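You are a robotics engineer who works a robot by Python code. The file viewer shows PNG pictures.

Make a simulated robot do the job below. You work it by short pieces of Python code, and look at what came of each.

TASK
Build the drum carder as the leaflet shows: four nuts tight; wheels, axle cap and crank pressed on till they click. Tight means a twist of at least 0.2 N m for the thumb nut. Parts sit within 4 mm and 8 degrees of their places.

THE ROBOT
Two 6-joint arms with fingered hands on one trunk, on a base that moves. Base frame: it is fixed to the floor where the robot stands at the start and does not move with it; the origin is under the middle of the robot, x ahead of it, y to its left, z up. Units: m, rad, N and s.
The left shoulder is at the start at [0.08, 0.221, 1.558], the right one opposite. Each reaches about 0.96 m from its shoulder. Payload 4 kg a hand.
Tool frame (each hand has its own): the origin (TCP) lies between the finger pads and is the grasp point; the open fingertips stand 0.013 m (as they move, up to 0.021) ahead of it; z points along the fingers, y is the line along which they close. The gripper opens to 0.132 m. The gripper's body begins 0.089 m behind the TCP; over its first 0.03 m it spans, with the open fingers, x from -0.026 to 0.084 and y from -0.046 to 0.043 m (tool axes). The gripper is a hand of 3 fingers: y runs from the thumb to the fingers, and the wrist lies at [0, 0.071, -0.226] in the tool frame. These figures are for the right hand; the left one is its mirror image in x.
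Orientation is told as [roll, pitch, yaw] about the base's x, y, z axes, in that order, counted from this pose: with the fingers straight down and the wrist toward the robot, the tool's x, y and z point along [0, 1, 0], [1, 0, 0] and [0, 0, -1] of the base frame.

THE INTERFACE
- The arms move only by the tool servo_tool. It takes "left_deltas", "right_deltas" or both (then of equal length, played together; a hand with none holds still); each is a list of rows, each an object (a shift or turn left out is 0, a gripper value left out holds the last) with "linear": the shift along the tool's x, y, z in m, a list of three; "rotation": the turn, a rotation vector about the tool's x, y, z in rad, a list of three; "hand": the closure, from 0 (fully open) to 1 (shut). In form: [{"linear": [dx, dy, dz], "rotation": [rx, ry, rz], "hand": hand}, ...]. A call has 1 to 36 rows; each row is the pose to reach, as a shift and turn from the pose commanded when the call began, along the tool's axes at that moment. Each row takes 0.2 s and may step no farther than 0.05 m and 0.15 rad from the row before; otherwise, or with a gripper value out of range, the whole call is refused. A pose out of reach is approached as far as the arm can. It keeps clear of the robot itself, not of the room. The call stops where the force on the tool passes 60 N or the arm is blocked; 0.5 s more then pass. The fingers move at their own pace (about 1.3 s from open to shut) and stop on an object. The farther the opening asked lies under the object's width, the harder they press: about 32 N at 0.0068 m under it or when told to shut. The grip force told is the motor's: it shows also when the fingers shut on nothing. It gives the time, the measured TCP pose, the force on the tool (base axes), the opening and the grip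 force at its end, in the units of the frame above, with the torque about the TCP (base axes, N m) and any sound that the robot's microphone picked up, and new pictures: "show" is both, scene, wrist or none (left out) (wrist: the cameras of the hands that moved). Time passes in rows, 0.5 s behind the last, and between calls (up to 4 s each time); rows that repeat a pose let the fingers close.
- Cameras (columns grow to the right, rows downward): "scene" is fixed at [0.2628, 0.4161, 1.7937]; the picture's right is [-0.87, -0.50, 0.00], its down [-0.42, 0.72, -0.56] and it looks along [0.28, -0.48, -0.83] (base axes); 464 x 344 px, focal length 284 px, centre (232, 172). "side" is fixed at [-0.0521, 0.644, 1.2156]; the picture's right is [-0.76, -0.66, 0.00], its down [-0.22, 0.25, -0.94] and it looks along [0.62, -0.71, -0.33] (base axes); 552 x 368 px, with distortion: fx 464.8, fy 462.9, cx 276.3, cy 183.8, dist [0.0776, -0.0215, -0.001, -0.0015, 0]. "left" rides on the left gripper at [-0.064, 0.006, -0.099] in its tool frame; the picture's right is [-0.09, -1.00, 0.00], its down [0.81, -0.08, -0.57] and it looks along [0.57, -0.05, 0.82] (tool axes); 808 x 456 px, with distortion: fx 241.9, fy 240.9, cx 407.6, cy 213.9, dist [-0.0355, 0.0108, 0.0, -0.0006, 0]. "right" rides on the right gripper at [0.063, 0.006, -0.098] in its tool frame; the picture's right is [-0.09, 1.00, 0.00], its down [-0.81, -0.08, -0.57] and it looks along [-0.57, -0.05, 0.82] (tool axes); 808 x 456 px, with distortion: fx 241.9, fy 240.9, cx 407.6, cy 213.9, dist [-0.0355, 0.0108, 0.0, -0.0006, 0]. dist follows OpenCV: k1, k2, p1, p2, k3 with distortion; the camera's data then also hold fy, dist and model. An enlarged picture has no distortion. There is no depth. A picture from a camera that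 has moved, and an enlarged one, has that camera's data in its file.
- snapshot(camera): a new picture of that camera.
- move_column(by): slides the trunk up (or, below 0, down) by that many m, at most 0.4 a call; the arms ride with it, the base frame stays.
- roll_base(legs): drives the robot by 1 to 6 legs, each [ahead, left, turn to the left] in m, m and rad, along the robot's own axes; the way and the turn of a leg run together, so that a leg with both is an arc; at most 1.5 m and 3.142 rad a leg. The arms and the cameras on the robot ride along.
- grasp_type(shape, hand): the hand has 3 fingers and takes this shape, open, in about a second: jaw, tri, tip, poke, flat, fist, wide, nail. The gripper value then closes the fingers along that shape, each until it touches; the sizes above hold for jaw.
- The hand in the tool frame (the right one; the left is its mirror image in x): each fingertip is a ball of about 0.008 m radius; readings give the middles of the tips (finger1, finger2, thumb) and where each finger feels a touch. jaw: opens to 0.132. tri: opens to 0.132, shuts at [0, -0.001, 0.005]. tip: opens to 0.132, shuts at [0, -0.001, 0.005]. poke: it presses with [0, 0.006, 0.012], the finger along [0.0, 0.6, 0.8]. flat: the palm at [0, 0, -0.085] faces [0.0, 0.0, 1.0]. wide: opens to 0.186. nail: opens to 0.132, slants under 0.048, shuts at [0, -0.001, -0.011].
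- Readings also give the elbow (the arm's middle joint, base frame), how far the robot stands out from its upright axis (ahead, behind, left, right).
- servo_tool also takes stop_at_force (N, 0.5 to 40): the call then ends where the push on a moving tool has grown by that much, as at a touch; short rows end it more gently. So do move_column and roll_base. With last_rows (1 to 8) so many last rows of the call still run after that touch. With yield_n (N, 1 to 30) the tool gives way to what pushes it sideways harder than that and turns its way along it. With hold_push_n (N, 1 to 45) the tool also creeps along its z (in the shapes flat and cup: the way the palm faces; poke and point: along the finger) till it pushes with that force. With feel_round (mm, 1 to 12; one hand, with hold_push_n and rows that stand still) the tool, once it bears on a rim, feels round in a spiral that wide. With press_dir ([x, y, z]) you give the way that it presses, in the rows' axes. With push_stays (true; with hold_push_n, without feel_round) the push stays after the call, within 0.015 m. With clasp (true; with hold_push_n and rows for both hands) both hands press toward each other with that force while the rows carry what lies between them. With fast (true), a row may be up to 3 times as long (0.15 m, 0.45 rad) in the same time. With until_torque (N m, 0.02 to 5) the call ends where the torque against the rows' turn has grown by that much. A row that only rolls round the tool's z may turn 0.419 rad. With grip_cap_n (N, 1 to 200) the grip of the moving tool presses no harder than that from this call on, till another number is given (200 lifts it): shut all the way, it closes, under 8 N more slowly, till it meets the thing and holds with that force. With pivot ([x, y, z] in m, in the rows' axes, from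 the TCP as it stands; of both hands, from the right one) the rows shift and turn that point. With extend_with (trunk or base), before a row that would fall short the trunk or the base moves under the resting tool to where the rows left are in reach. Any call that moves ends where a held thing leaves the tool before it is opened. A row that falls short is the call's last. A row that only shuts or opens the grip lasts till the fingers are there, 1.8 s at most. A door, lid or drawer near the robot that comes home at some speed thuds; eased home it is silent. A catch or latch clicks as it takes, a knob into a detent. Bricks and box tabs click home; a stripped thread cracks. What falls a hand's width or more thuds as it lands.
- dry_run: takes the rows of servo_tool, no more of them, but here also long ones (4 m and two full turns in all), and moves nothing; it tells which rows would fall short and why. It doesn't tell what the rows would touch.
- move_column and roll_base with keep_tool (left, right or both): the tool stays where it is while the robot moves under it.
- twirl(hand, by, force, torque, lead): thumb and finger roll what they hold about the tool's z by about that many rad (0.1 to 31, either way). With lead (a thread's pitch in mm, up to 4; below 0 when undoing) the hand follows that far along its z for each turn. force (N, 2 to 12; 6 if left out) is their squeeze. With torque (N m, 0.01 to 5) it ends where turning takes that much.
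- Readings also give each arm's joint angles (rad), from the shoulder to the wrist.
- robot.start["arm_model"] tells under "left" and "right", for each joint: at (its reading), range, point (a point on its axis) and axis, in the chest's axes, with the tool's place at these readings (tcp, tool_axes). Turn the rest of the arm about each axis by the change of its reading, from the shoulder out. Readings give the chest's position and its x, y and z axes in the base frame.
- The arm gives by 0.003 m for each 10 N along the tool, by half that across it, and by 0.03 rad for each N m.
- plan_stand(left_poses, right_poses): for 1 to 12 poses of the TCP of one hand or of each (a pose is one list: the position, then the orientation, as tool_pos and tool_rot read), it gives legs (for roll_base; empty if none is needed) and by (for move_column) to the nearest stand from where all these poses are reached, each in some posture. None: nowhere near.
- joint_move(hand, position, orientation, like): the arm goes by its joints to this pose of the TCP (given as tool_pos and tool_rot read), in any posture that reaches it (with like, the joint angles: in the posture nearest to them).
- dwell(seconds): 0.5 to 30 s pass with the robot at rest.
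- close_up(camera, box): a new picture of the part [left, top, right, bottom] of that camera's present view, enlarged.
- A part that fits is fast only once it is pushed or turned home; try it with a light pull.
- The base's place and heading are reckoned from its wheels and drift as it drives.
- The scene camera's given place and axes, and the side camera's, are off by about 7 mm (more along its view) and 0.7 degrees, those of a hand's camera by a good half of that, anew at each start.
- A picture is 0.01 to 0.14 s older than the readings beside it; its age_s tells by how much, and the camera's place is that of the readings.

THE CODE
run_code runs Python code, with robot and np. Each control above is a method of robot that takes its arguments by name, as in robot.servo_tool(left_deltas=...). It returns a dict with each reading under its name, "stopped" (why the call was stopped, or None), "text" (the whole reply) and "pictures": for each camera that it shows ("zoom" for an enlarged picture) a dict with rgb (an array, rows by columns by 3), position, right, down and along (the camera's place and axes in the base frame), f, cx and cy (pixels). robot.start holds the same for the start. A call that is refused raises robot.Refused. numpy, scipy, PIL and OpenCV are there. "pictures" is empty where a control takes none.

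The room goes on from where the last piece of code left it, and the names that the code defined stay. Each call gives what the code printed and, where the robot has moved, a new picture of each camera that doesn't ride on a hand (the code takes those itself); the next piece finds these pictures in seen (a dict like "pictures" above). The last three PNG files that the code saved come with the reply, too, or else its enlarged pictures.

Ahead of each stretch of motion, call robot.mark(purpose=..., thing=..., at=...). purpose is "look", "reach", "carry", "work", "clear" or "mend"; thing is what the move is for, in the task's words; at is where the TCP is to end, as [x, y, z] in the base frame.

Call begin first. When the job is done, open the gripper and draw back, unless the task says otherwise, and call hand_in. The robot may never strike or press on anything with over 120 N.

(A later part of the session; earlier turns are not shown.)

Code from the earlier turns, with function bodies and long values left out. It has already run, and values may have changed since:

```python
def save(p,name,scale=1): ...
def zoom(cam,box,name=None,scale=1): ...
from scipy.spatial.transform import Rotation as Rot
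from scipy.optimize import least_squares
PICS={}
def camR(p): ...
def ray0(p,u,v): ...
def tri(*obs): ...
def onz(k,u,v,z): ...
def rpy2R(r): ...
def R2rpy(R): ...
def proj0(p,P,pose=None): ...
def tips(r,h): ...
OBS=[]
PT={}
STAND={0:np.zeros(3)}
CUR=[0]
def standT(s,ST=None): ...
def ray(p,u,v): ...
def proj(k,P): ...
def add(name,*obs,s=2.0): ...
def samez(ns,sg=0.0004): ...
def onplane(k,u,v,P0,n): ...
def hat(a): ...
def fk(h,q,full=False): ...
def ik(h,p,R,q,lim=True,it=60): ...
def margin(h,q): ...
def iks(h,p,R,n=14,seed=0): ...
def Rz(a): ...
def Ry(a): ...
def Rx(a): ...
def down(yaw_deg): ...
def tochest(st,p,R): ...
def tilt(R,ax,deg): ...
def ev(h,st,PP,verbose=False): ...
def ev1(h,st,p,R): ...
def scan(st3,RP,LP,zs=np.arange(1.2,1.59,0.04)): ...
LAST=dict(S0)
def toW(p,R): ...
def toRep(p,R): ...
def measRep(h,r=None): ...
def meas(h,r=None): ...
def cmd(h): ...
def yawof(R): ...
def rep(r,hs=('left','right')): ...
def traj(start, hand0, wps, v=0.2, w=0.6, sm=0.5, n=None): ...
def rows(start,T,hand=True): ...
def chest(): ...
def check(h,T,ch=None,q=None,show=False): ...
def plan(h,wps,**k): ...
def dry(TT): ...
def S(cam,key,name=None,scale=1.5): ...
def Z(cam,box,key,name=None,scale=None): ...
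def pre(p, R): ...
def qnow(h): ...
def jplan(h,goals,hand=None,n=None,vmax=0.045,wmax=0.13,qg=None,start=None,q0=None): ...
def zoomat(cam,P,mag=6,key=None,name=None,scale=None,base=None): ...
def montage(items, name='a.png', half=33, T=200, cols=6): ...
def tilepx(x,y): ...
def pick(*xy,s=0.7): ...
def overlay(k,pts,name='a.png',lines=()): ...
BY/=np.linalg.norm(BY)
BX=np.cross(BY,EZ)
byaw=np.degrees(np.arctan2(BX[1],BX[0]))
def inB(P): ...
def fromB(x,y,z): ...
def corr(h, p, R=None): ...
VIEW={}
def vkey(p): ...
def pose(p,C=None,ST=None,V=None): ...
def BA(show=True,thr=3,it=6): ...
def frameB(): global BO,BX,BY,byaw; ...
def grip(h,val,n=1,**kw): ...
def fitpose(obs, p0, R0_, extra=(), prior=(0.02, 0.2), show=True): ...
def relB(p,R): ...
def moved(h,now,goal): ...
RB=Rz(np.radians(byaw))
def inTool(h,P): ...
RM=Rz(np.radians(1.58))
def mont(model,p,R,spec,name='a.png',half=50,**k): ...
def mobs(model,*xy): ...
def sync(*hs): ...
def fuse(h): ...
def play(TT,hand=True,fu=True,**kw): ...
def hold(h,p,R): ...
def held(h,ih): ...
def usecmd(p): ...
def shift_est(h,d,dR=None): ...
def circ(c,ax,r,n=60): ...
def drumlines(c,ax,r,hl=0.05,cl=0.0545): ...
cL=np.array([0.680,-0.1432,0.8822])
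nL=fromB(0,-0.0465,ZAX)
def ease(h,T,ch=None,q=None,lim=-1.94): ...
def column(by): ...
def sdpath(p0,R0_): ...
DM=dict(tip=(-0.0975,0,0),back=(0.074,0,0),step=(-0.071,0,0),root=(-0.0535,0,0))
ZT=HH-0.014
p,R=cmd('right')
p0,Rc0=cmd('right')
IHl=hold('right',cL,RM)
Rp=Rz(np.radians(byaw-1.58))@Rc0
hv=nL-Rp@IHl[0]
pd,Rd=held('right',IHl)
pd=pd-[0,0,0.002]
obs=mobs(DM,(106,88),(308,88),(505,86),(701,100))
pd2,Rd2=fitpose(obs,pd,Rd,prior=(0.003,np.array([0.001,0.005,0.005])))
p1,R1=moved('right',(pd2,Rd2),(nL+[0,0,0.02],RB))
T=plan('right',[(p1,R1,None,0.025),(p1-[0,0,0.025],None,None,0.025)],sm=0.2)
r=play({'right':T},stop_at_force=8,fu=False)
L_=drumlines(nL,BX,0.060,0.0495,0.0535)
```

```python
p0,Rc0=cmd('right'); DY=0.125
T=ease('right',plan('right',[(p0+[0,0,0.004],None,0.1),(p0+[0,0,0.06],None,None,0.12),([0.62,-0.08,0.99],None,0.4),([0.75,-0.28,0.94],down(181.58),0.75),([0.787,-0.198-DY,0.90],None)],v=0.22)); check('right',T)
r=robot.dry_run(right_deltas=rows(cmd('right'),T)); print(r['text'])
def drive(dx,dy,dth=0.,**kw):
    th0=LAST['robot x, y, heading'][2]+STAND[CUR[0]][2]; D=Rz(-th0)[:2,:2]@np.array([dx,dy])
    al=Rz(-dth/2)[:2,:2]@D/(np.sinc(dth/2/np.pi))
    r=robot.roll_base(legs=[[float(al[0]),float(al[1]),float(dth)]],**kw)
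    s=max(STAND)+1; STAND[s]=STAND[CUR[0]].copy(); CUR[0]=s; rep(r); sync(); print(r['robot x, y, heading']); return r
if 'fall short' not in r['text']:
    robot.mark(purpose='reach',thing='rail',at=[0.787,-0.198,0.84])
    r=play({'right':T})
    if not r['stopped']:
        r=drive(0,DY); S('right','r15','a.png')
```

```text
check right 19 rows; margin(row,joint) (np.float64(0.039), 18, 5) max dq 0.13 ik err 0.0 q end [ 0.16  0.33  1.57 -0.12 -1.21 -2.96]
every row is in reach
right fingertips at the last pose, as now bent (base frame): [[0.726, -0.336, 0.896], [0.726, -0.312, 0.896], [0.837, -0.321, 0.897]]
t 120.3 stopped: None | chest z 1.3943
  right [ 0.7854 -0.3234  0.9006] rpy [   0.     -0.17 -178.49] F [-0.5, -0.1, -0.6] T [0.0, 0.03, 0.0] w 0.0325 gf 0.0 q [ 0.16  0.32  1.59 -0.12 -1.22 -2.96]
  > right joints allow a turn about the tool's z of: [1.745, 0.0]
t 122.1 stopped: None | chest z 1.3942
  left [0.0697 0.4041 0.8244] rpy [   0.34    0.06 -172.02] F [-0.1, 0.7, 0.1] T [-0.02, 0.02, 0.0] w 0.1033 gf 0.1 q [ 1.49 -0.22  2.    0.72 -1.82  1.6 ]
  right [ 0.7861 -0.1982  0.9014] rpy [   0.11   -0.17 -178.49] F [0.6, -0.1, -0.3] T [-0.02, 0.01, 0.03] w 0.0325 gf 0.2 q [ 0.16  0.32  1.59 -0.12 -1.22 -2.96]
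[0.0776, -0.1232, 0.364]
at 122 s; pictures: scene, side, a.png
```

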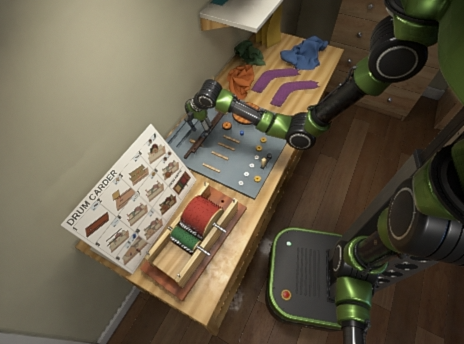

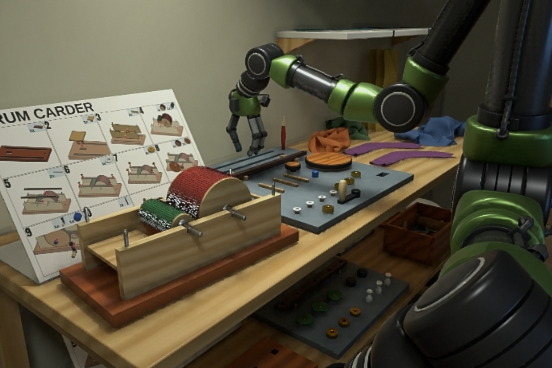

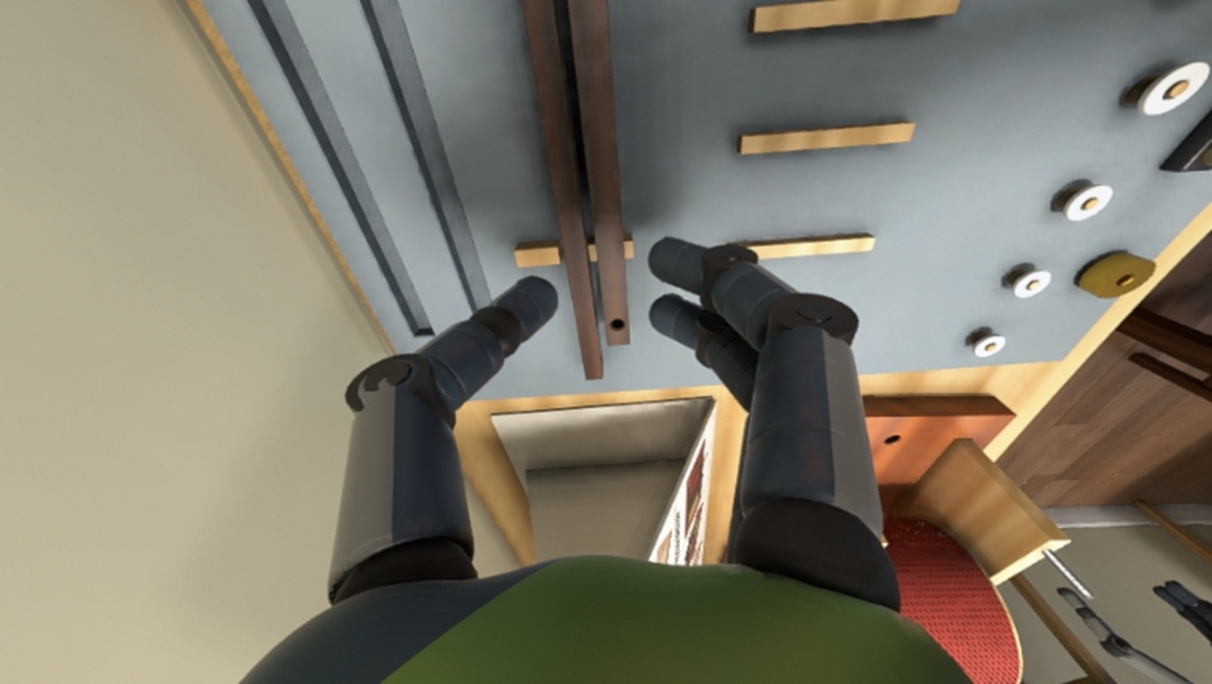

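```python
import inspect
_BA=BA
montage([('right',n,PT[n]) for n in ['w1','w2','w3','w4','nut4','hole','b_nr','mat_front_left','railhole1']],'a.png',half=60)
Z('right',[330,140,460,265],'r16','b.png'); Z('side',[205,135,310,180],'sdR','c.png')
```

```text
at 122 s; pictures: a.png, b.png, c.png
```

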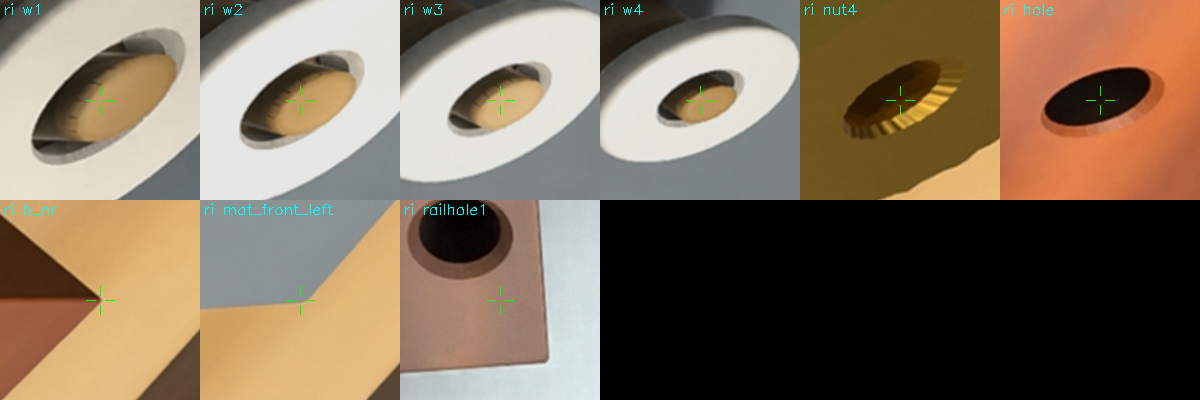

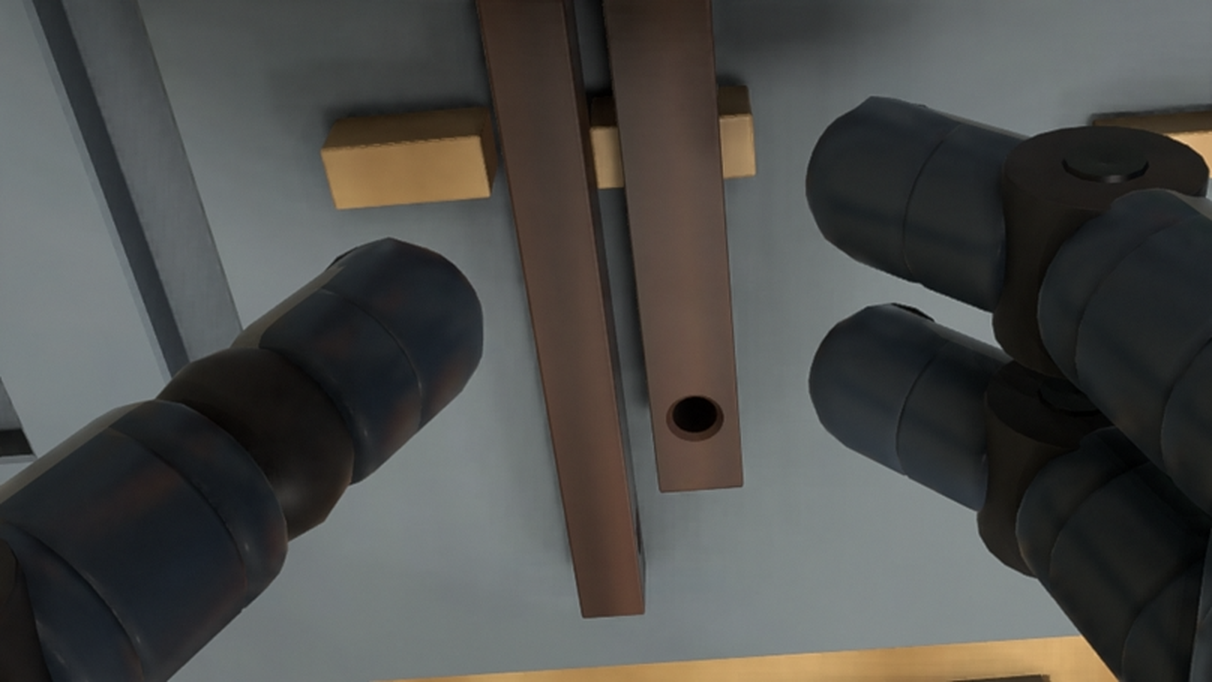

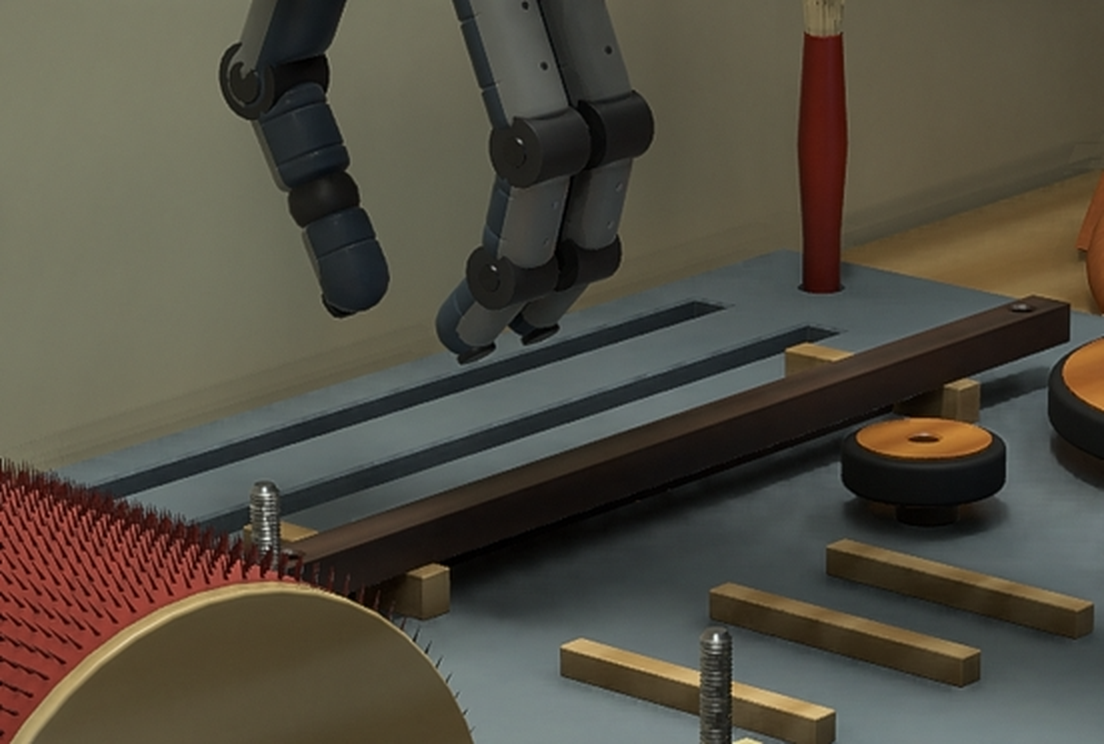

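```python
pick((108,97),(302,99),(499,99),(701,97),(903,99),(1103,102),(103,300),(305,302),s=1.0)
print('old',PT['railhole1'],[o for o in OBS if o[1]=='railhole1'])
OBS[:]=[o for o in OBS if o[1] not in('railhole1','railhole')]
BA()
Z('scene',[175,125,235,170],'sc13','a.png'); Z('scene',[205,88,255,125],'sc14','b.png')
```

```text
old [ 0.7817 -0.1422  0.8468] [('z77', 'railhole1', np.float64(408.72188524822946), np.float64(233.15326315564107), 0.8), ('sc6', 'railhole1', 384, 457, 2.0)]
scene [-0.41 -0.5   0.35] [-1.8  1.5 -0.8]
side [-0.03 -0.24 -0.27] [ 4.  -1.5  2.2]
left [-0.25 -0.38 -0.2 ] [-3.7  1.4  8.3]
right [-0.18  0.5  -0.3 ] [  1.5   2.9 -12.1]
stand 1 [ 0.0025 -0.0031  0.0018]
stand 2 [ 0.0025 -0.0029  0.0015]
 view ('left', 1, np.float64(0.6366), np.float64(0.2907), np.float64(0.9987)) [-0.06  0.06  0.03] [ 0.   0.3 -0.1]
 view ('right', 1, np.float64(0.8679), np.float64(-0.3561), np.float64(1.0516)) [-0.03  0.01 -0.02] [ 0.  0. -0.]
 view ('right', 2, np.float64(0.7813), np.float64(-0.2612), np.float64(0.9987)) [-0.03 -0.01 -0.01] [-0.  -0.   0.1]
rms 0.53
at 122 s; pictures: a.png, b.png
```

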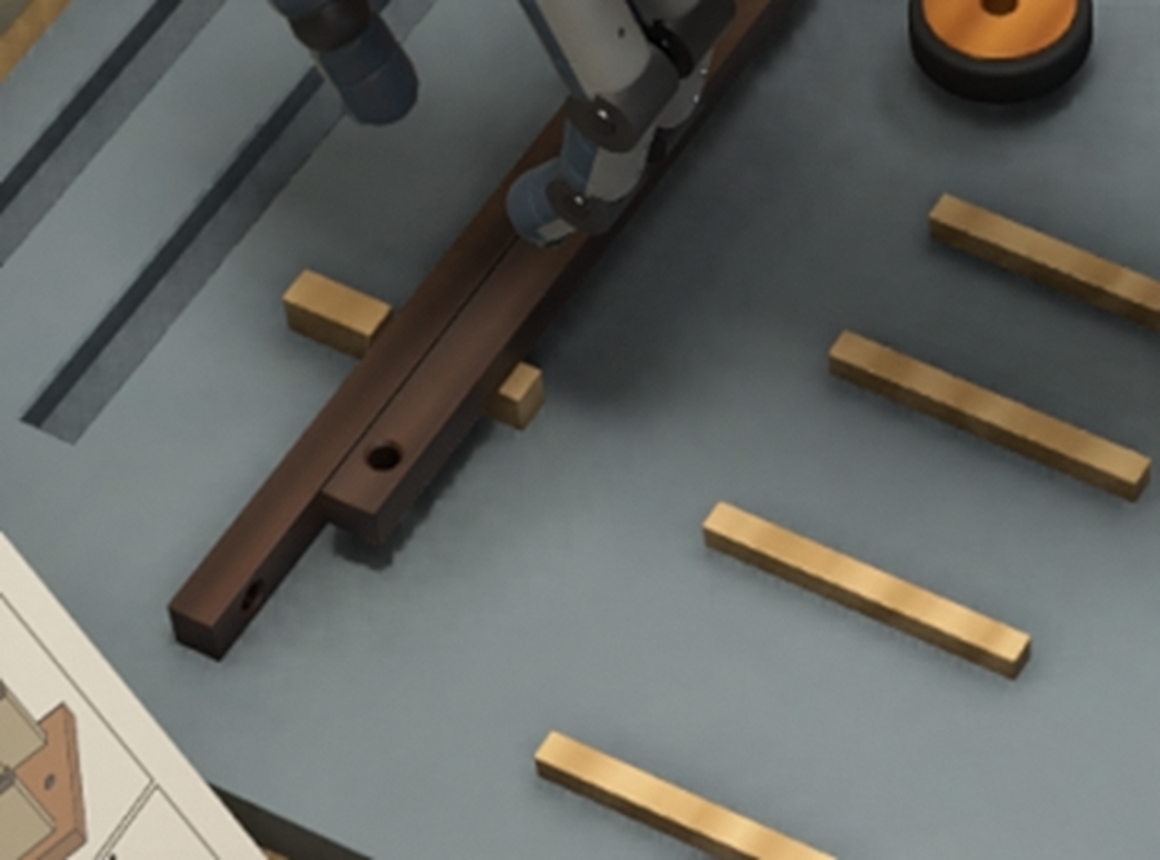

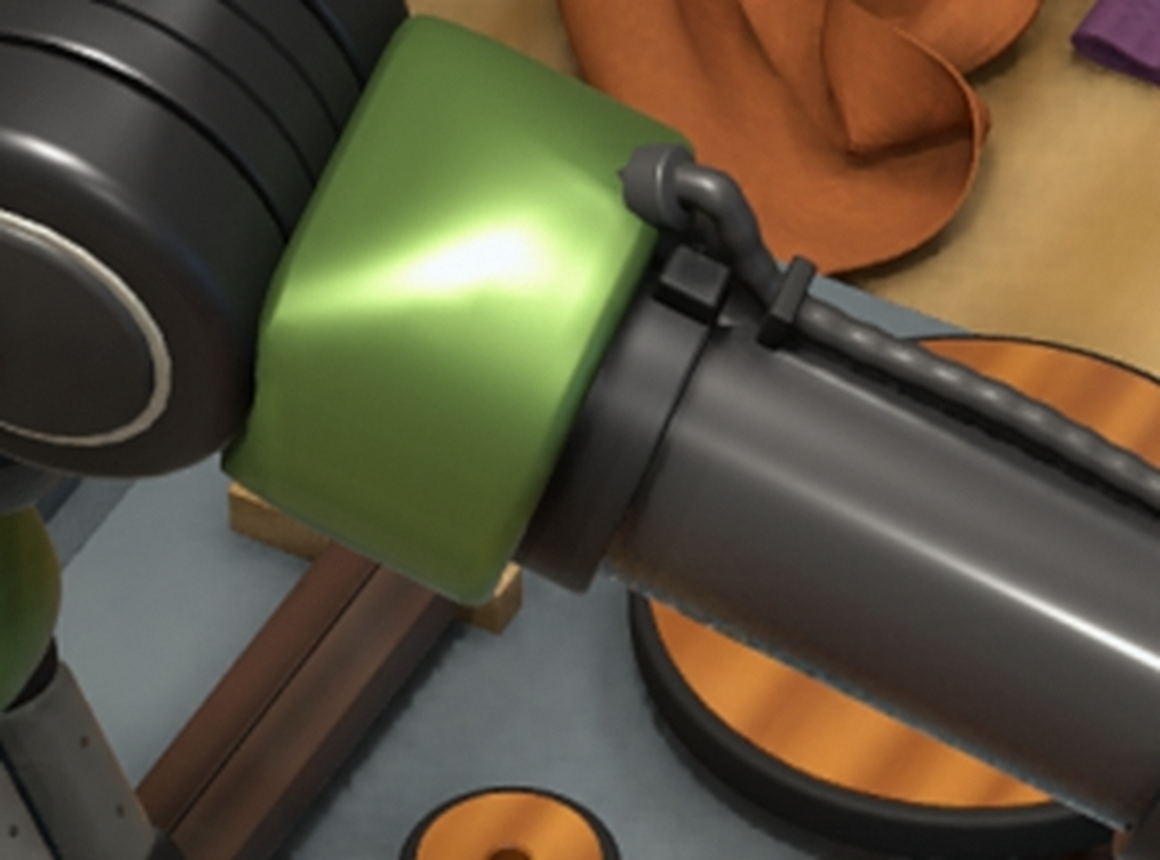

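```python
for n,o in dict(r2hole=[('r16',695,418),('sc13',384,457)],r2c_far=[('r16',659,491),('sc13',322,491)],r2c_near=[('r16',743,487),('sc13',376,515)],r2holeR=[('sdR',1022,307),('sc7',654,665)],r2cR=[('sdR',1069,304),('sc7',706,639)],
  r1c_far=[('r16',583,617),('sc13',167,606)],r1c_near=[('r16',644,614),('sc13',215,626)],
  blk1_far_left=[('r16',338,209),('sc13',282,297)],blk1_far_right=[('r16',321,150),('sc13',306,269)],blk1_near_right=[('r16',481,136),('sc13',392,306)],
  blk2_near_left=[('r16',756,175),('sc13',520,401)],blk2_near_right=[('r16',751,114),('sc13',543,371)],
  blk1R=[('sdR',785,349),('sc7',387,747)],blk2R=[('sdR',980,383),('sc7',628,805)],
  brush=[('sdR',822,289),('scG2',1005,347)]).items(): print(n,*tri(*o))
print('r1 right end',onz('sc7',526,720,0.8318),onz('sc7',565,736,0.8318))
print('at grip',[onz('r16',u,v,z) for u,v,z in [(476,0,.8318),(566,0,.8318),(606,0,.842),(711,0,.842)]])
p_,R_=toW(*PICS['r7']['tool']['right']); print('DIP',R_.T@(onplane('r7',694,260,p_+0.0225*R_[:,0],R_[:,0])-p_),'PIP',R_.T@(onplane('r7',780,313,p_+0.0235*R_[:,0],R_[:,0])-p_))
```

```text
r2hole [ 0.7847 -0.1456  0.8413] [0.2, 0.2]
r2c_far [ 0.7914 -0.131   0.8412] [0.2, 0.2]
r2c_near [ 0.7773 -0.1312  0.8413] [0.4, 0.4]
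r2holeR [ 0.7926 -0.4467  0.8419] [0.1, 0.1]
r2cR [ 0.7866 -0.4618  0.8409] [0.4, 0.4]
r1c_far [ 0.8084 -0.0933  0.8312] [0.1, 0.1]
r1c_near [ 0.7963 -0.0938  0.8315] [0.5, 0.5]
blk1_far_left [ 0.8375 -0.1797  0.8297] [0.1, 0.1]
blk1_far_right [ 0.8379 -0.1894  0.8295] [0.1, 0.1]
blk1_near_right [ 0.8141 -0.1901  0.8295] [0.1, 0.1]
blk2_near_left [ 0.7735 -0.1814  0.8292] [0.2, 0.2]
blk2_near_right [ 0.7739 -0.1912  0.8292] [0.4, 0.4]
blk1R [ 0.8429 -0.3999  0.8296] [0.2, 0.2]
blk2R [ 0.7808 -0.4131  0.8285] [0.2, 0.2]
brush [ 0.908  -0.4924  0.8174] [0.2, 0.2]
r1 right end [ 0.8161 -0.4234  0.8318] [ 0.8047 -0.4233  0.8318]
at grip [array([ 0.8115, -0.2109,  0.8318]), array([ 0.7992, -0.2101,  0.8318]), array([ 0.7931, -0.2131,  0.842 ]), array([ 0.7796, -0.2123,  0.842 ])]
DIP [ 0.0225  0.0257 -0.0169] PIP [ 0.0235  0.038  -0.0463]
at 122 s; pictures: none, as the robot has not moved
```

```python
R2c=np.array([0.7887,-0.2962,0.8415]); RR=Rz(np.radians(1.5)); RX,RY=RR[:,0],RR[:,1]
gR=R2c+0.095*RY    # point on the rail's top
p=PICS['r16']; print(VIEW[vkey(p)])
tb=np.array(LAST['right_fingertips'][2]); print(tb)
st=gR+(0.007+0.008+0.0012+tb[1])*RX; st[2]=0.8412+0.0044
T=plan('right',[(st+[0,0,0.011],down(181.5),None,0.06)],sm=0.4)
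r=play({'right':T}); print('cmd-meas',cmd('right')[0]-meas('right')[0])
p=Z('right',[330,120,470,265],'r17'); usecmd(p)
RL=dict(hL=(0,0.1505,0),hR=(0,-0.1505,0),Ln=(-0.007,0.165,0),Lf=(0.007,0.165,0),Rn=(-0.007,-0.165,0),Rf=(0.007,-0.165,0),Lnb=(-0.007,0.165,-0.012),Rnb=(-0.007,-0.165,-0.012))
def raillines(c,R,w=0.007,h=0.012):
    return [[c+R@np.array(v) for v in [(-w,y,0) for y in np.linspace(-.165,.165,20)]+[(w,y,0) for y in np.linspace(.165,-.165,20)]+[(-w,-.165,0)]],circ(c+R@[0,.1505,0],R[:,2],0.0048),circ(c+R@[0,-.1505,0],R[:,2],0.0048)]
overlay('r17',{},'a.png',raillines(R2c,RR))
montage([('right',n,PT[n]) for n in ['w2','w3','w4']]+[('right','hL',R2c+0.1505*RY)],'b.png',half=60)
```

```text
[-0.0005 -0.0002 -0.0002 -0.     -0.      0.0001]
[ 0.0009 -0.0255  0.0037]
t 123.8 stopped: None | chest z 1.3939
  right [ 0.7776 -0.203   0.8566] rpy [   0.     -0.17 -178.51] F [-0.2, 1.6, 0.6] T [0.0, -0.02, 0.02] w 0.0325 gf 0.0 q [ 0.16  0.28  1.52 -0.13 -1.11 -2.95]
  > right joints allow a turn about the tool's z of: [1.92, 0.0]
cmd-meas [-0.0004  0.0008 -0.    ]
at 124 s; pictures: scene, side, a.png, b.png
```

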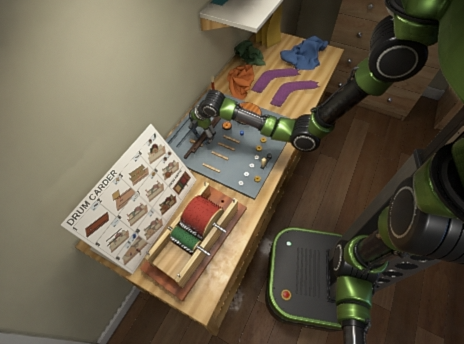

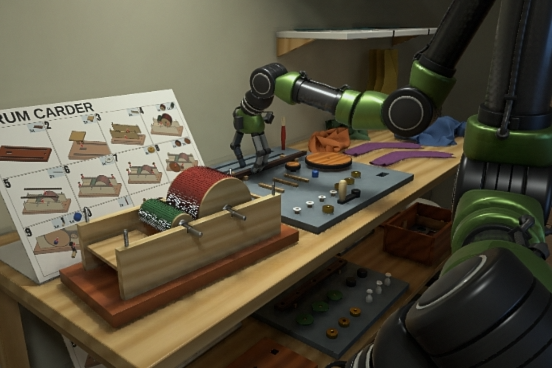

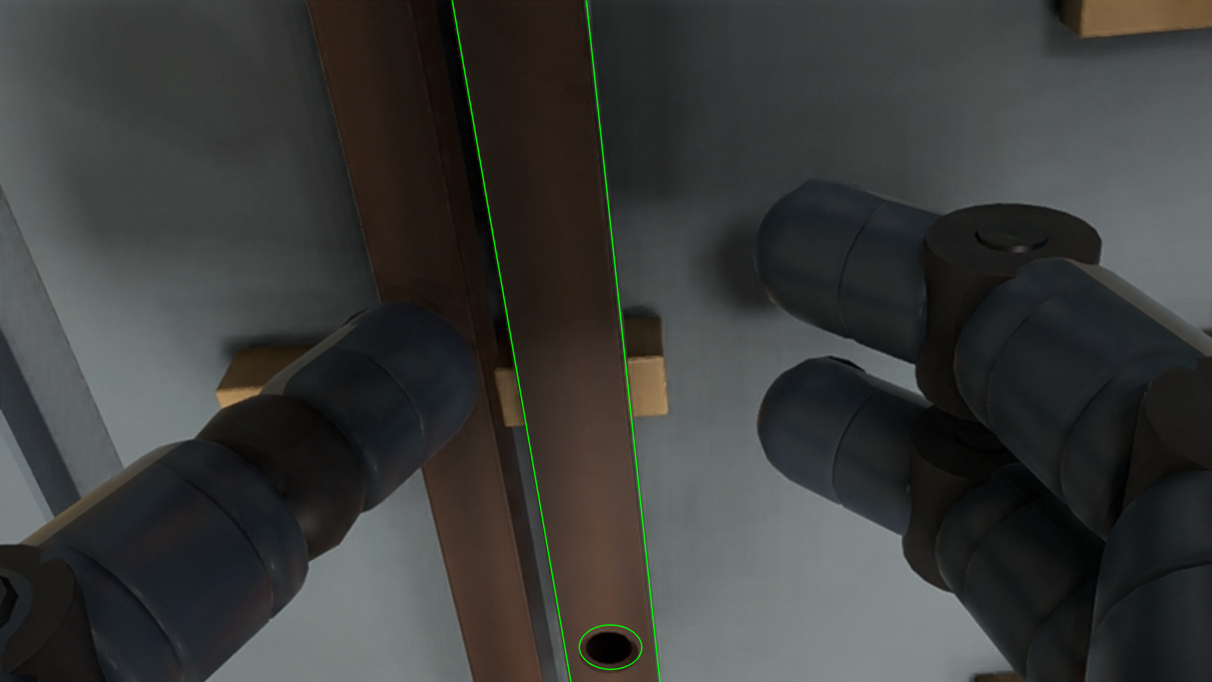

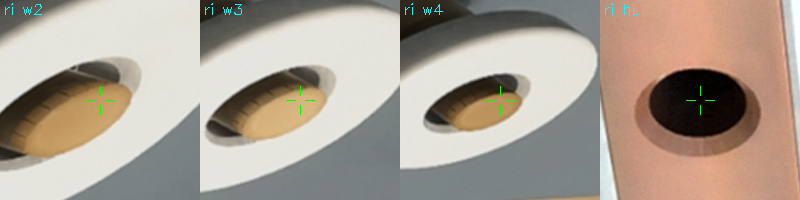

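```python
TP={}
_montage=montage
def montage(items,*a,**k):
    TP.clear(); TP.update({(c,l):np.array(P,float) for c,l,P in items}); _montage(items,*a,**k)
def locate(h,*xy,apply=True,srot=0.0018):
    ob=[tilepx(x,y) for x,y in xy]; p=PICS[ob[0][0]]; usecmd(p); o0,R0_=pose(p); pc,Rc=cmd(h)
    def f(x):
        D=Rot.from_rotvec(x[3:]).as_matrix(); ps=(pc+x[:3]+D@(o0-pc),D@R0_); r=[]
        for key,lab,u,v in ob:
            P=TP[(h,lab)]; q=proj0(PICS[key],P,ps); J=np.array([(proj0(PICS[key],P+d*3e-4,ps)-q) for d in np.eye(3)]).T
            r+=list(np.linalg.solve(np.linalg.cholesky(J@J.T+np.eye(2)),q-[u,v]))
        return np.r_[r,x[:3]/0.003,x[3:]/srot]
    s=least_squares(f,np.zeros(6),x_scale=0.001); print('locate mm',(s.x[:3]*1000).round(1),'deg',np.degrees(s.x[3:]).round(2),'res',s.fun[:-6].round(1))
    if apply: shift_est(h,s.x[:3],Rot.from_rotvec(s.x[3:]).as_matrix()); usecmd(p)
TP.update({('right',n):PT[n] for n in ['w2','w3','w4']}); TP[('right','hL')]=R2c+0.1505*RY
locate('right',(58,113),(271,106),(476,103),(698,112))
Rg=down(181.5); en=gR-0.006*RX+0.0006*RX; en[2]=0.8378+0.0025
T=plan('right',[(st+[0,0,0.001],Rg,None,0.02),(st-0.0075*RX+[0,0,-0.0033],None,None,0.012)],sm=0.2)
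p,R,h0=T[-1]
for s,hd in ((0.3,0.80),(0.65,0.86),(1,0.93),(1,1),(1,1)): T.append((p+s*(en-p),R,hd))
print(st,p,en)
```

```text
locate mm [-0.3 -1.5  0.6] deg [ 0.    0.06 -0.05] res [ 0.1  0.3 -0.1  0.3  0.3 -0.  -0.1 -0.6]
[ 0.7769 -0.2015  0.8456] [ 0.7694 -0.2017  0.8423] [ 0.7808 -0.2014  0.8403]
at 124 s; pictures: none, as the robot has not moved
```

```python
T=plan('right',[(st+[0,0,0.001],Rg,None,0.02),(st-0.0075*RX+[0,0,-0.0033],None,None,0.012)],sm=0.2)
p,R,h0=T[-1]
for s,hd in ((0.25,0.75),(0.5,0.79),(0.75,0.83),(1,0.87),(1,0.92),(1,1),(1,1)): T.append((p+s*(en-p),R,hd))
r=play({'right':T},fu=False); print(LAST['right_fingertips'])
p=Z('right',[330,120,470,265],'r18'); usecmd(p); overlay('r18',{},'a.png',raillines(R2c-0.006*RX,RR))
zoomat('side',gR+[0,-0.08,0],3.5,'sdR2'); overlay('sdR2',{},'b.png',raillines(R2c-0.006*RX,RR))
```

```text
t 127.3 stopped: None | chest z 1.3936
  right [ 0.7814 -0.2012  0.8422] rpy [  -0.11    0.11 -178.51] F [-2.0, -0.2, 3.6] T [-0.03, 0.04, 0.0] w 0.021 gf 32.3 q [ 0.16  0.28  1.47 -0.13 -1.06 -2.93]
  > left_mean force: [0.15, -0.08, 0.0]
  > right_mean force: [-1.84, -0.2, 3.73]
  > right_touch: [[0.0111, 0.0081, 0.0037], [-0.012, 0.0083, 0.0028], [-0.0002, -0.0059, 0.0006]]
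  > right joints allow a turn about the tool's z of: [2.094, 0.0]
[[0.0123, 0.0129, 0.0027], [-0.0122, 0.012, 0.0036], [-0.0002, -0.0122, 0.0002]]
at 127 s; pictures: scene, side, a.png, b.png
```

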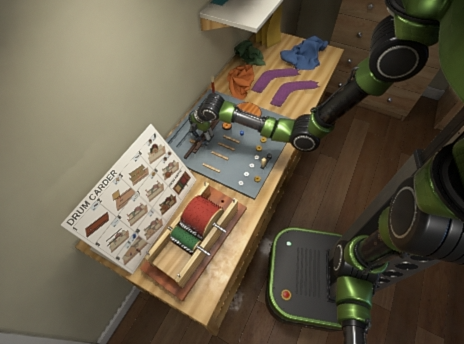

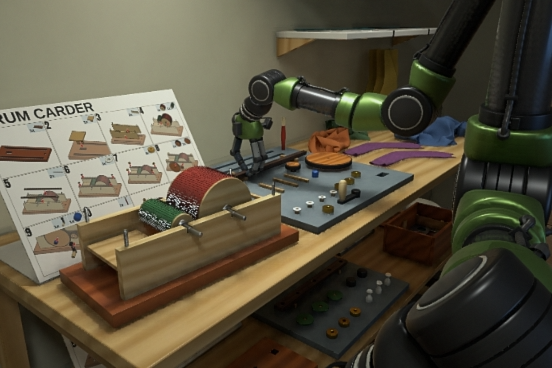

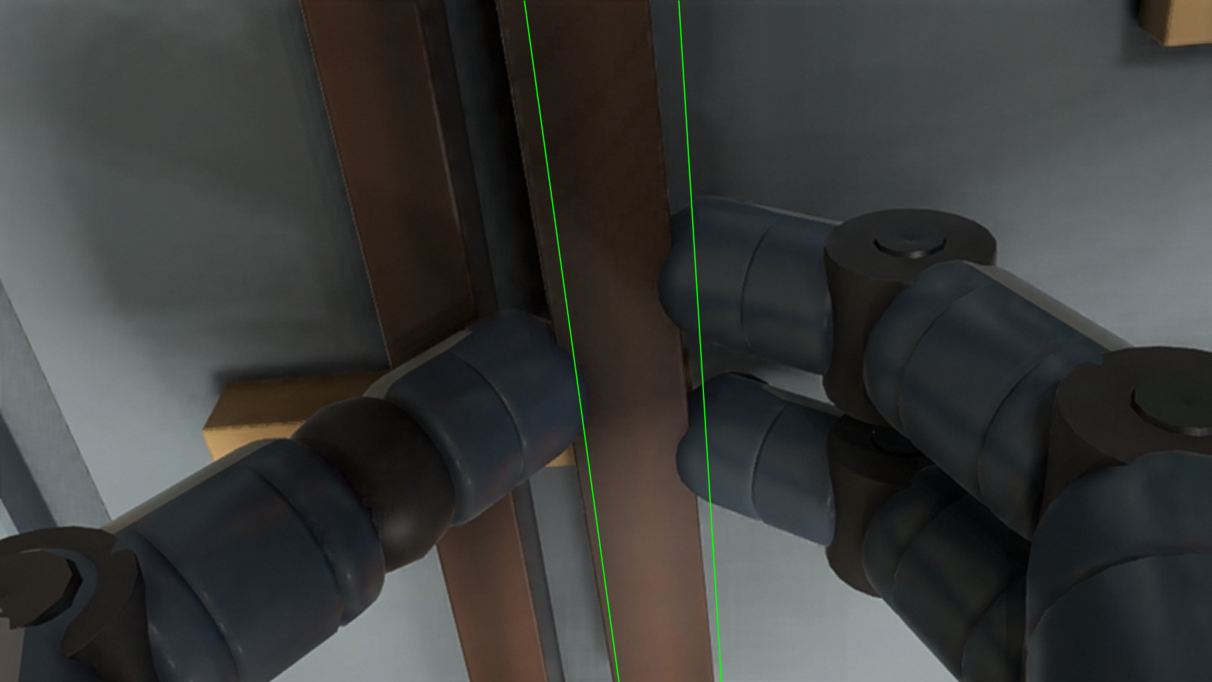

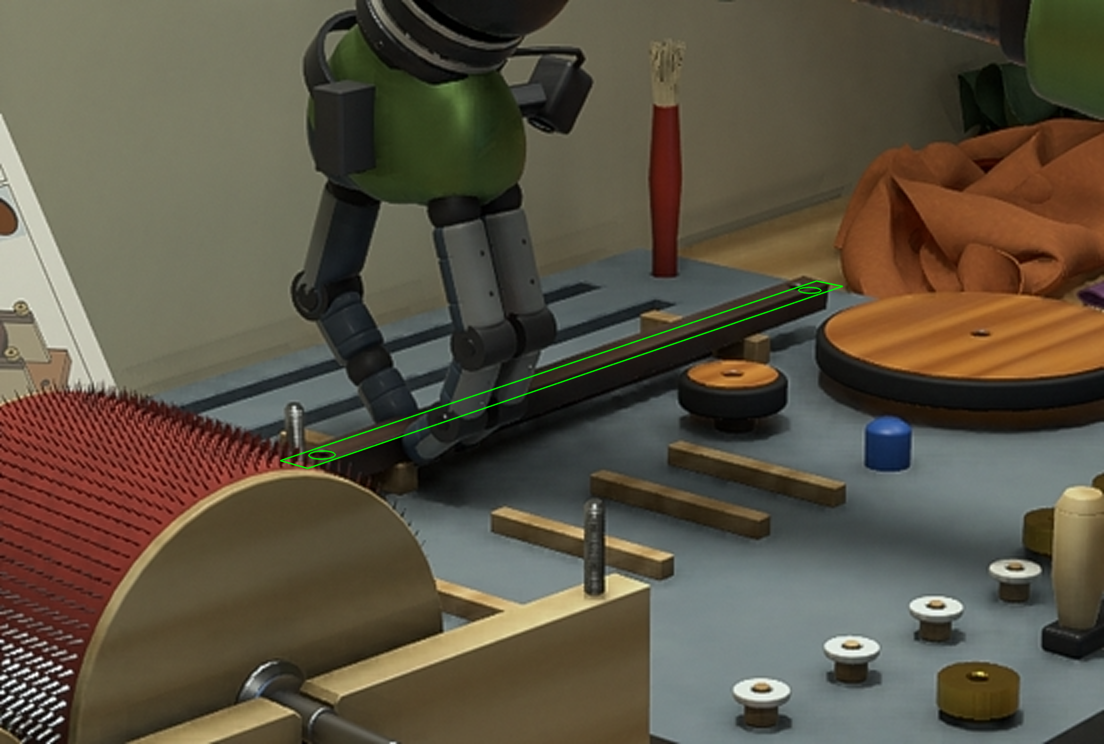

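```python
railB=fromB(0.062,0,ZT+0.012); railF=fromB(-0.062,0,ZT+0.012)
robot.mark(purpose='carry',thing='rail',at=[float(x) for x in railB+0.095*BY])
p0,Rc0=cmd('right')
T=plan('right',[(p0+[-0.002,0,0.022],None,None,0.04)],sm=0.3)
r=play({'right':T},fu=False); print(LAST['right_fingertips'])
c0=R2c-0.007*RX+[0,0,0.02]
p=Z('right',[330,120,470,265],'r18'); usecmd(p); overlay('r18',{},'a.png',raillines(c0,RR))
zoomat('side',gR+[0,-0.08,0.01],3.5,'sdR2'); overlay('sdR2',{},'b.png',raillines(c0,RR))
mont(RL,c0,RR,[('side','Ln Lf Lnb Rn Rnb hR'),('scene','Ln Lf Lnb hL'),('right','hL Ln')],'c.png',half=60)
```

```text
t 128.8 stopped: None | chest z 1.3934
  right [ 0.7801 -0.2005  0.8618] rpy [  -0.23    0.11 -178.51] F [0.2, -0.4, -0.3] T [0.03, 0.01, -0.01] w 0.0208 gf 32.5 q [ 0.15  0.28  1.53 -0.13 -1.12 -2.94]
  > right_touch: [[0.0112, 0.0075, 0.0036], [-0.0124, 0.0085, 0.0014], [-0.0006, -0.0062, -0.0003]]
  > right joints allow a turn about the tool's z of: [1.92, 0.0]
[[0.0123, 0.0129, 0.0027], [-0.0122, 0.012, 0.0036], [-0.0002, -0.0122, 0.0002]]
at 129 s; pictures: scene, side, a.png, b.png, c.png
```

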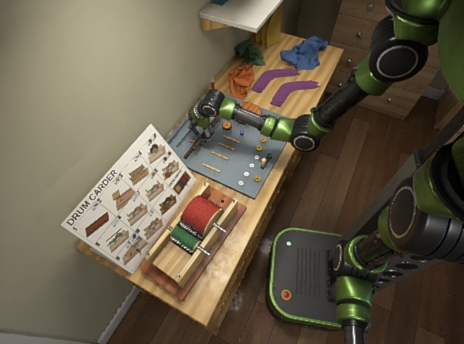

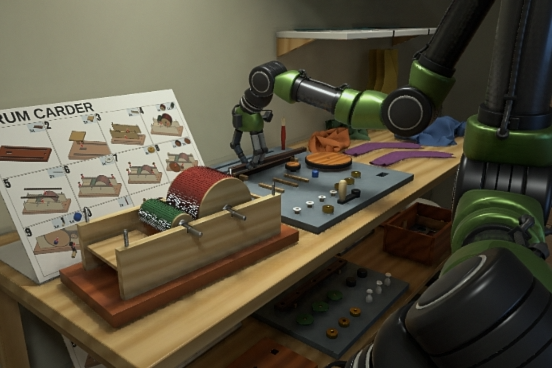

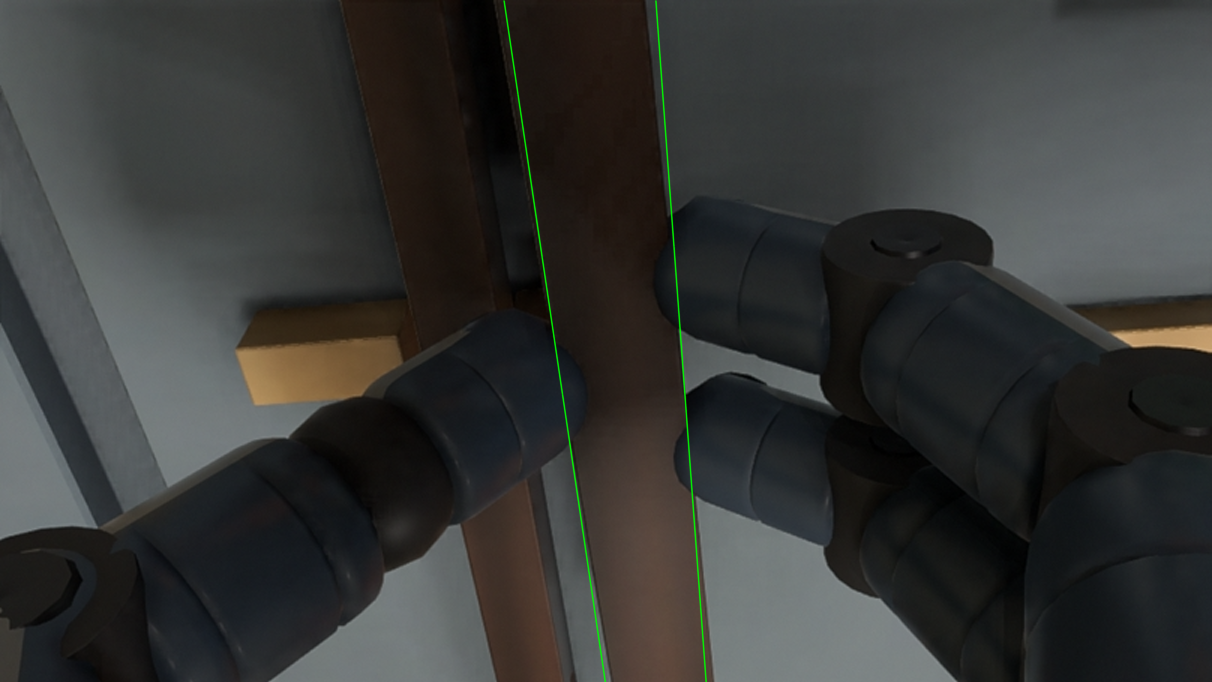

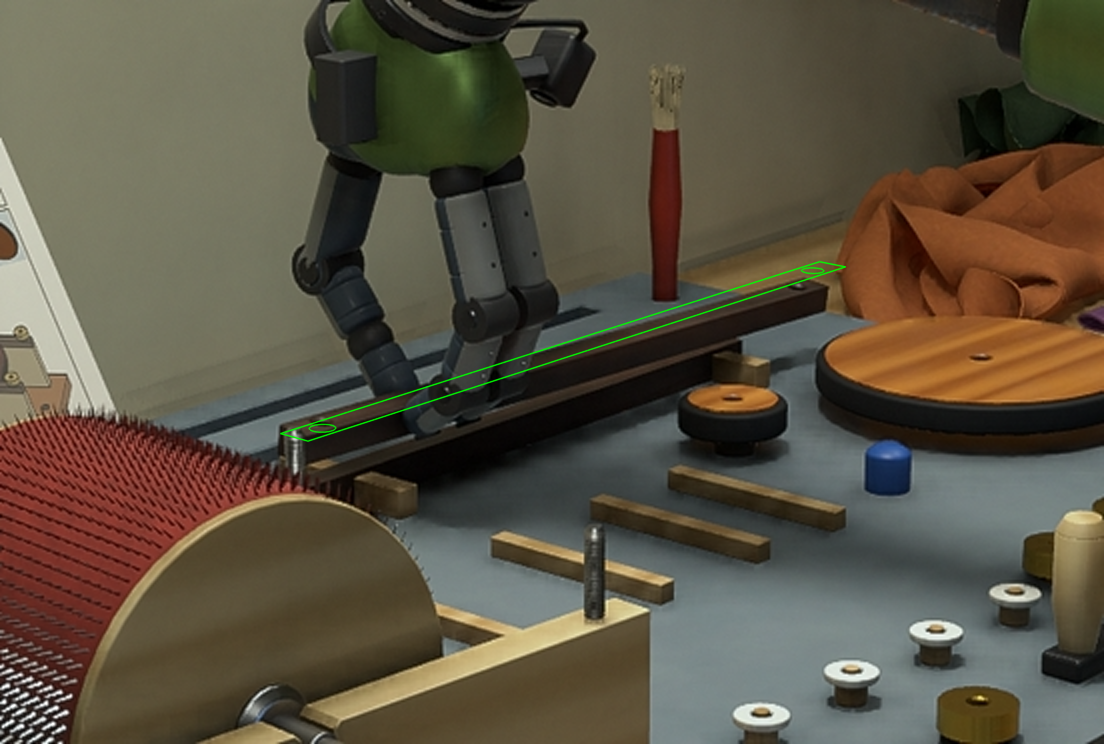

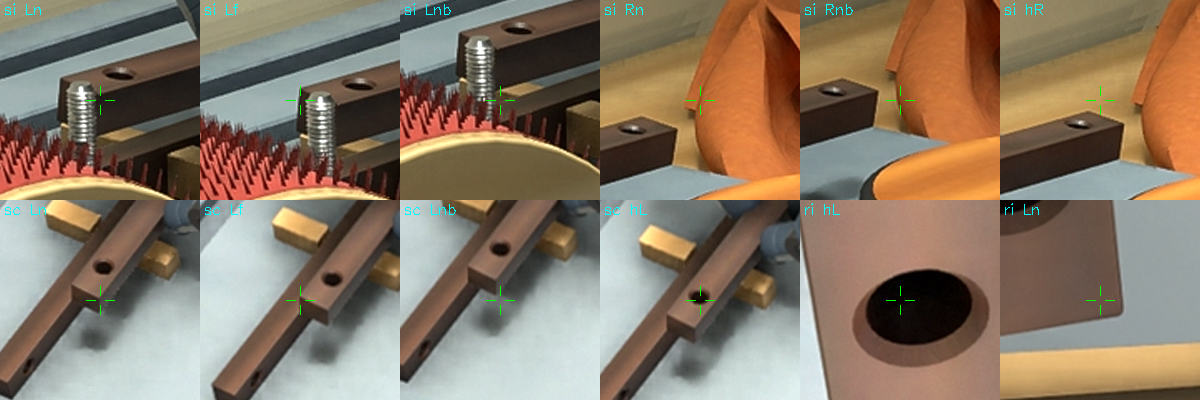

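```python
obs=mobs(RL,(261,75),(676,128),(878,137),(1080,124),(97,308),(299,301),(699,297),(920,318),(1124,316))
obs=[obs[0],obs[1],(obs[2][0],obs[2][1],obs[2][2],RL['Rnb'])]+obs[3:]
obs.pop(2)
pr_,Rr_=fitpose(obs,c0,RR,prior=(0.02,np.array([0.2,0.1,0.2])))
print(pr_,np.degrees(Rot.from_matrix(RR.T@Rr_).as_rotvec()))
pm,Rm=cmd('right'); print('cmd',pm,'meas',meas('right')[0])
for t in LAST['right_touch']: print(Rr_.T@(pm+Rm@np.array(t)-pr_))
```

```text
res px [21.6 11.8  0.9  0.7 -0.9  0.1  1.7 -1.7  0.1  0.6 -0.1  4.1 -1.5  6.1 -3.5 -1. ] extra []
[ 0.7841 -0.2939  0.8577] [  1.7637 -10.8589   1.1769]
cmd [ 0.7788 -0.2014  0.8623] meas [ 0.7801 -0.2005  0.8618]
[-0.0086  0.0817  0.0003]
[-0.0088  0.1053  0.0018]
[0.0058 0.0932 0.0011]
at 129 s; pictures: none, as the robot has not moved
```

```python
pm,Rm=cmd('right')
montage([('side','grip',pm+[0,0,-0.003]),('scene','grip',pm+[0,0.01,-0.003])],'a.png',half=90,T=600)
montage([('side','L',pr_+Rr_@[0,0.158,-0.005]),('scene','L',pr_+Rr_@[0,0.158,-0.005])],'b.png',half=45,T=600)
```

```text
at 129 s; pictures: a.png, b.png
```

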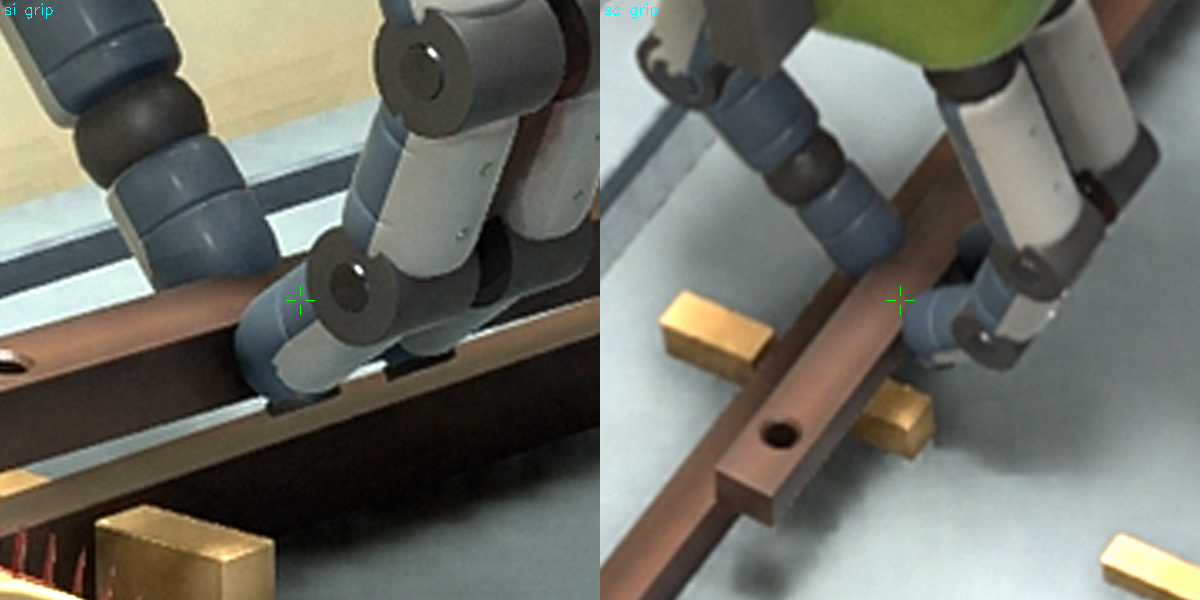

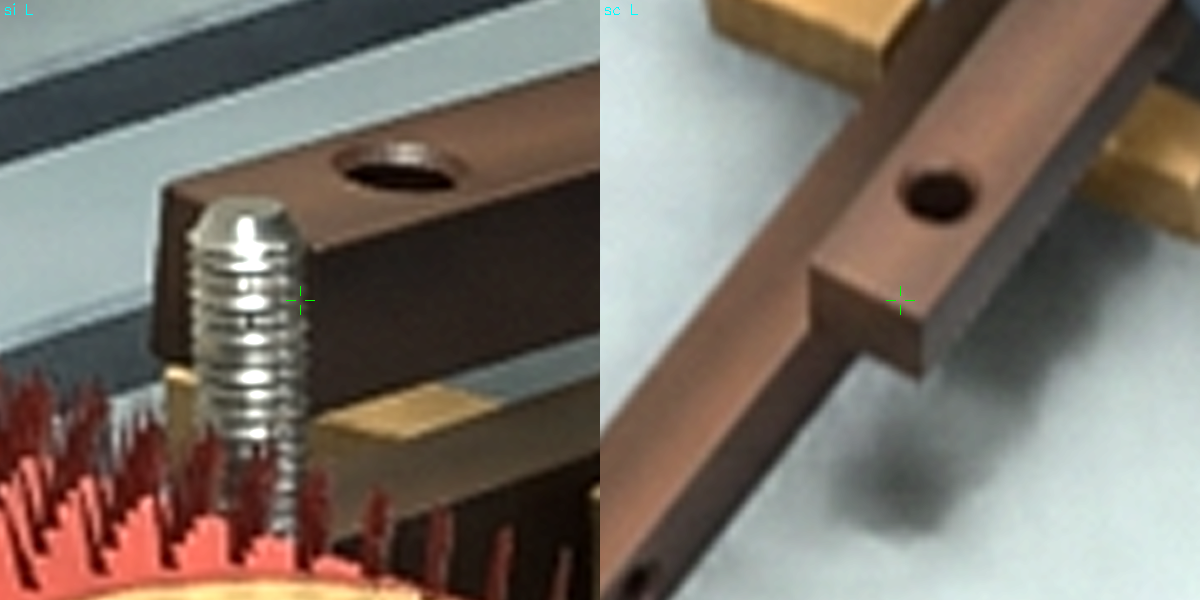

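```python
RL['Lfb']=(0.007,0.165,-0.012)
def tob(x,y,M): key,lab,u,v=tilepx(x,y); return (key,u,v,M)
obs2=[tob(165,188,RL['Lf']),tob(152,352,RL['Lfb']),tob(402,166,RL['hL']),tob(810,263,RL['Lf']),tob(920,318,RL['Ln']),tob(920,379,RL['Lnb']),tob(938,193,RL['hL']),obs[1],obs[2]]
pr_,Rr_=fitpose(obs2,c0,RR,prior=(0.02,np.array([0.2,0.2,0.2])))
print(pr_,np.degrees(Rot.from_matrix(RR.T@Rr_).as_rotvec()))
for t in LAST['right_touch']: print(Rr_.T@(pm+Rm@np.array(t)-pr_))
```

```text
res px [-0.2 -1.1 -0.4  0.8 -0.1  0.4 -0.4 -0.7  0.6 -0.4  0.6  0.8  0.1 -0.1  0.9 -0.1 -0.9  0.1] extra []
[ 0.786  -0.2964  0.858 ] [ 2.1445 -6.5326  1.2615]
[-0.0103  0.0842 -0.0012]
[-0.0106  0.1079  0.0002]
[0.004  0.0958 0.0006]
at 129 s; pictures: none, as the robot has not moved
```

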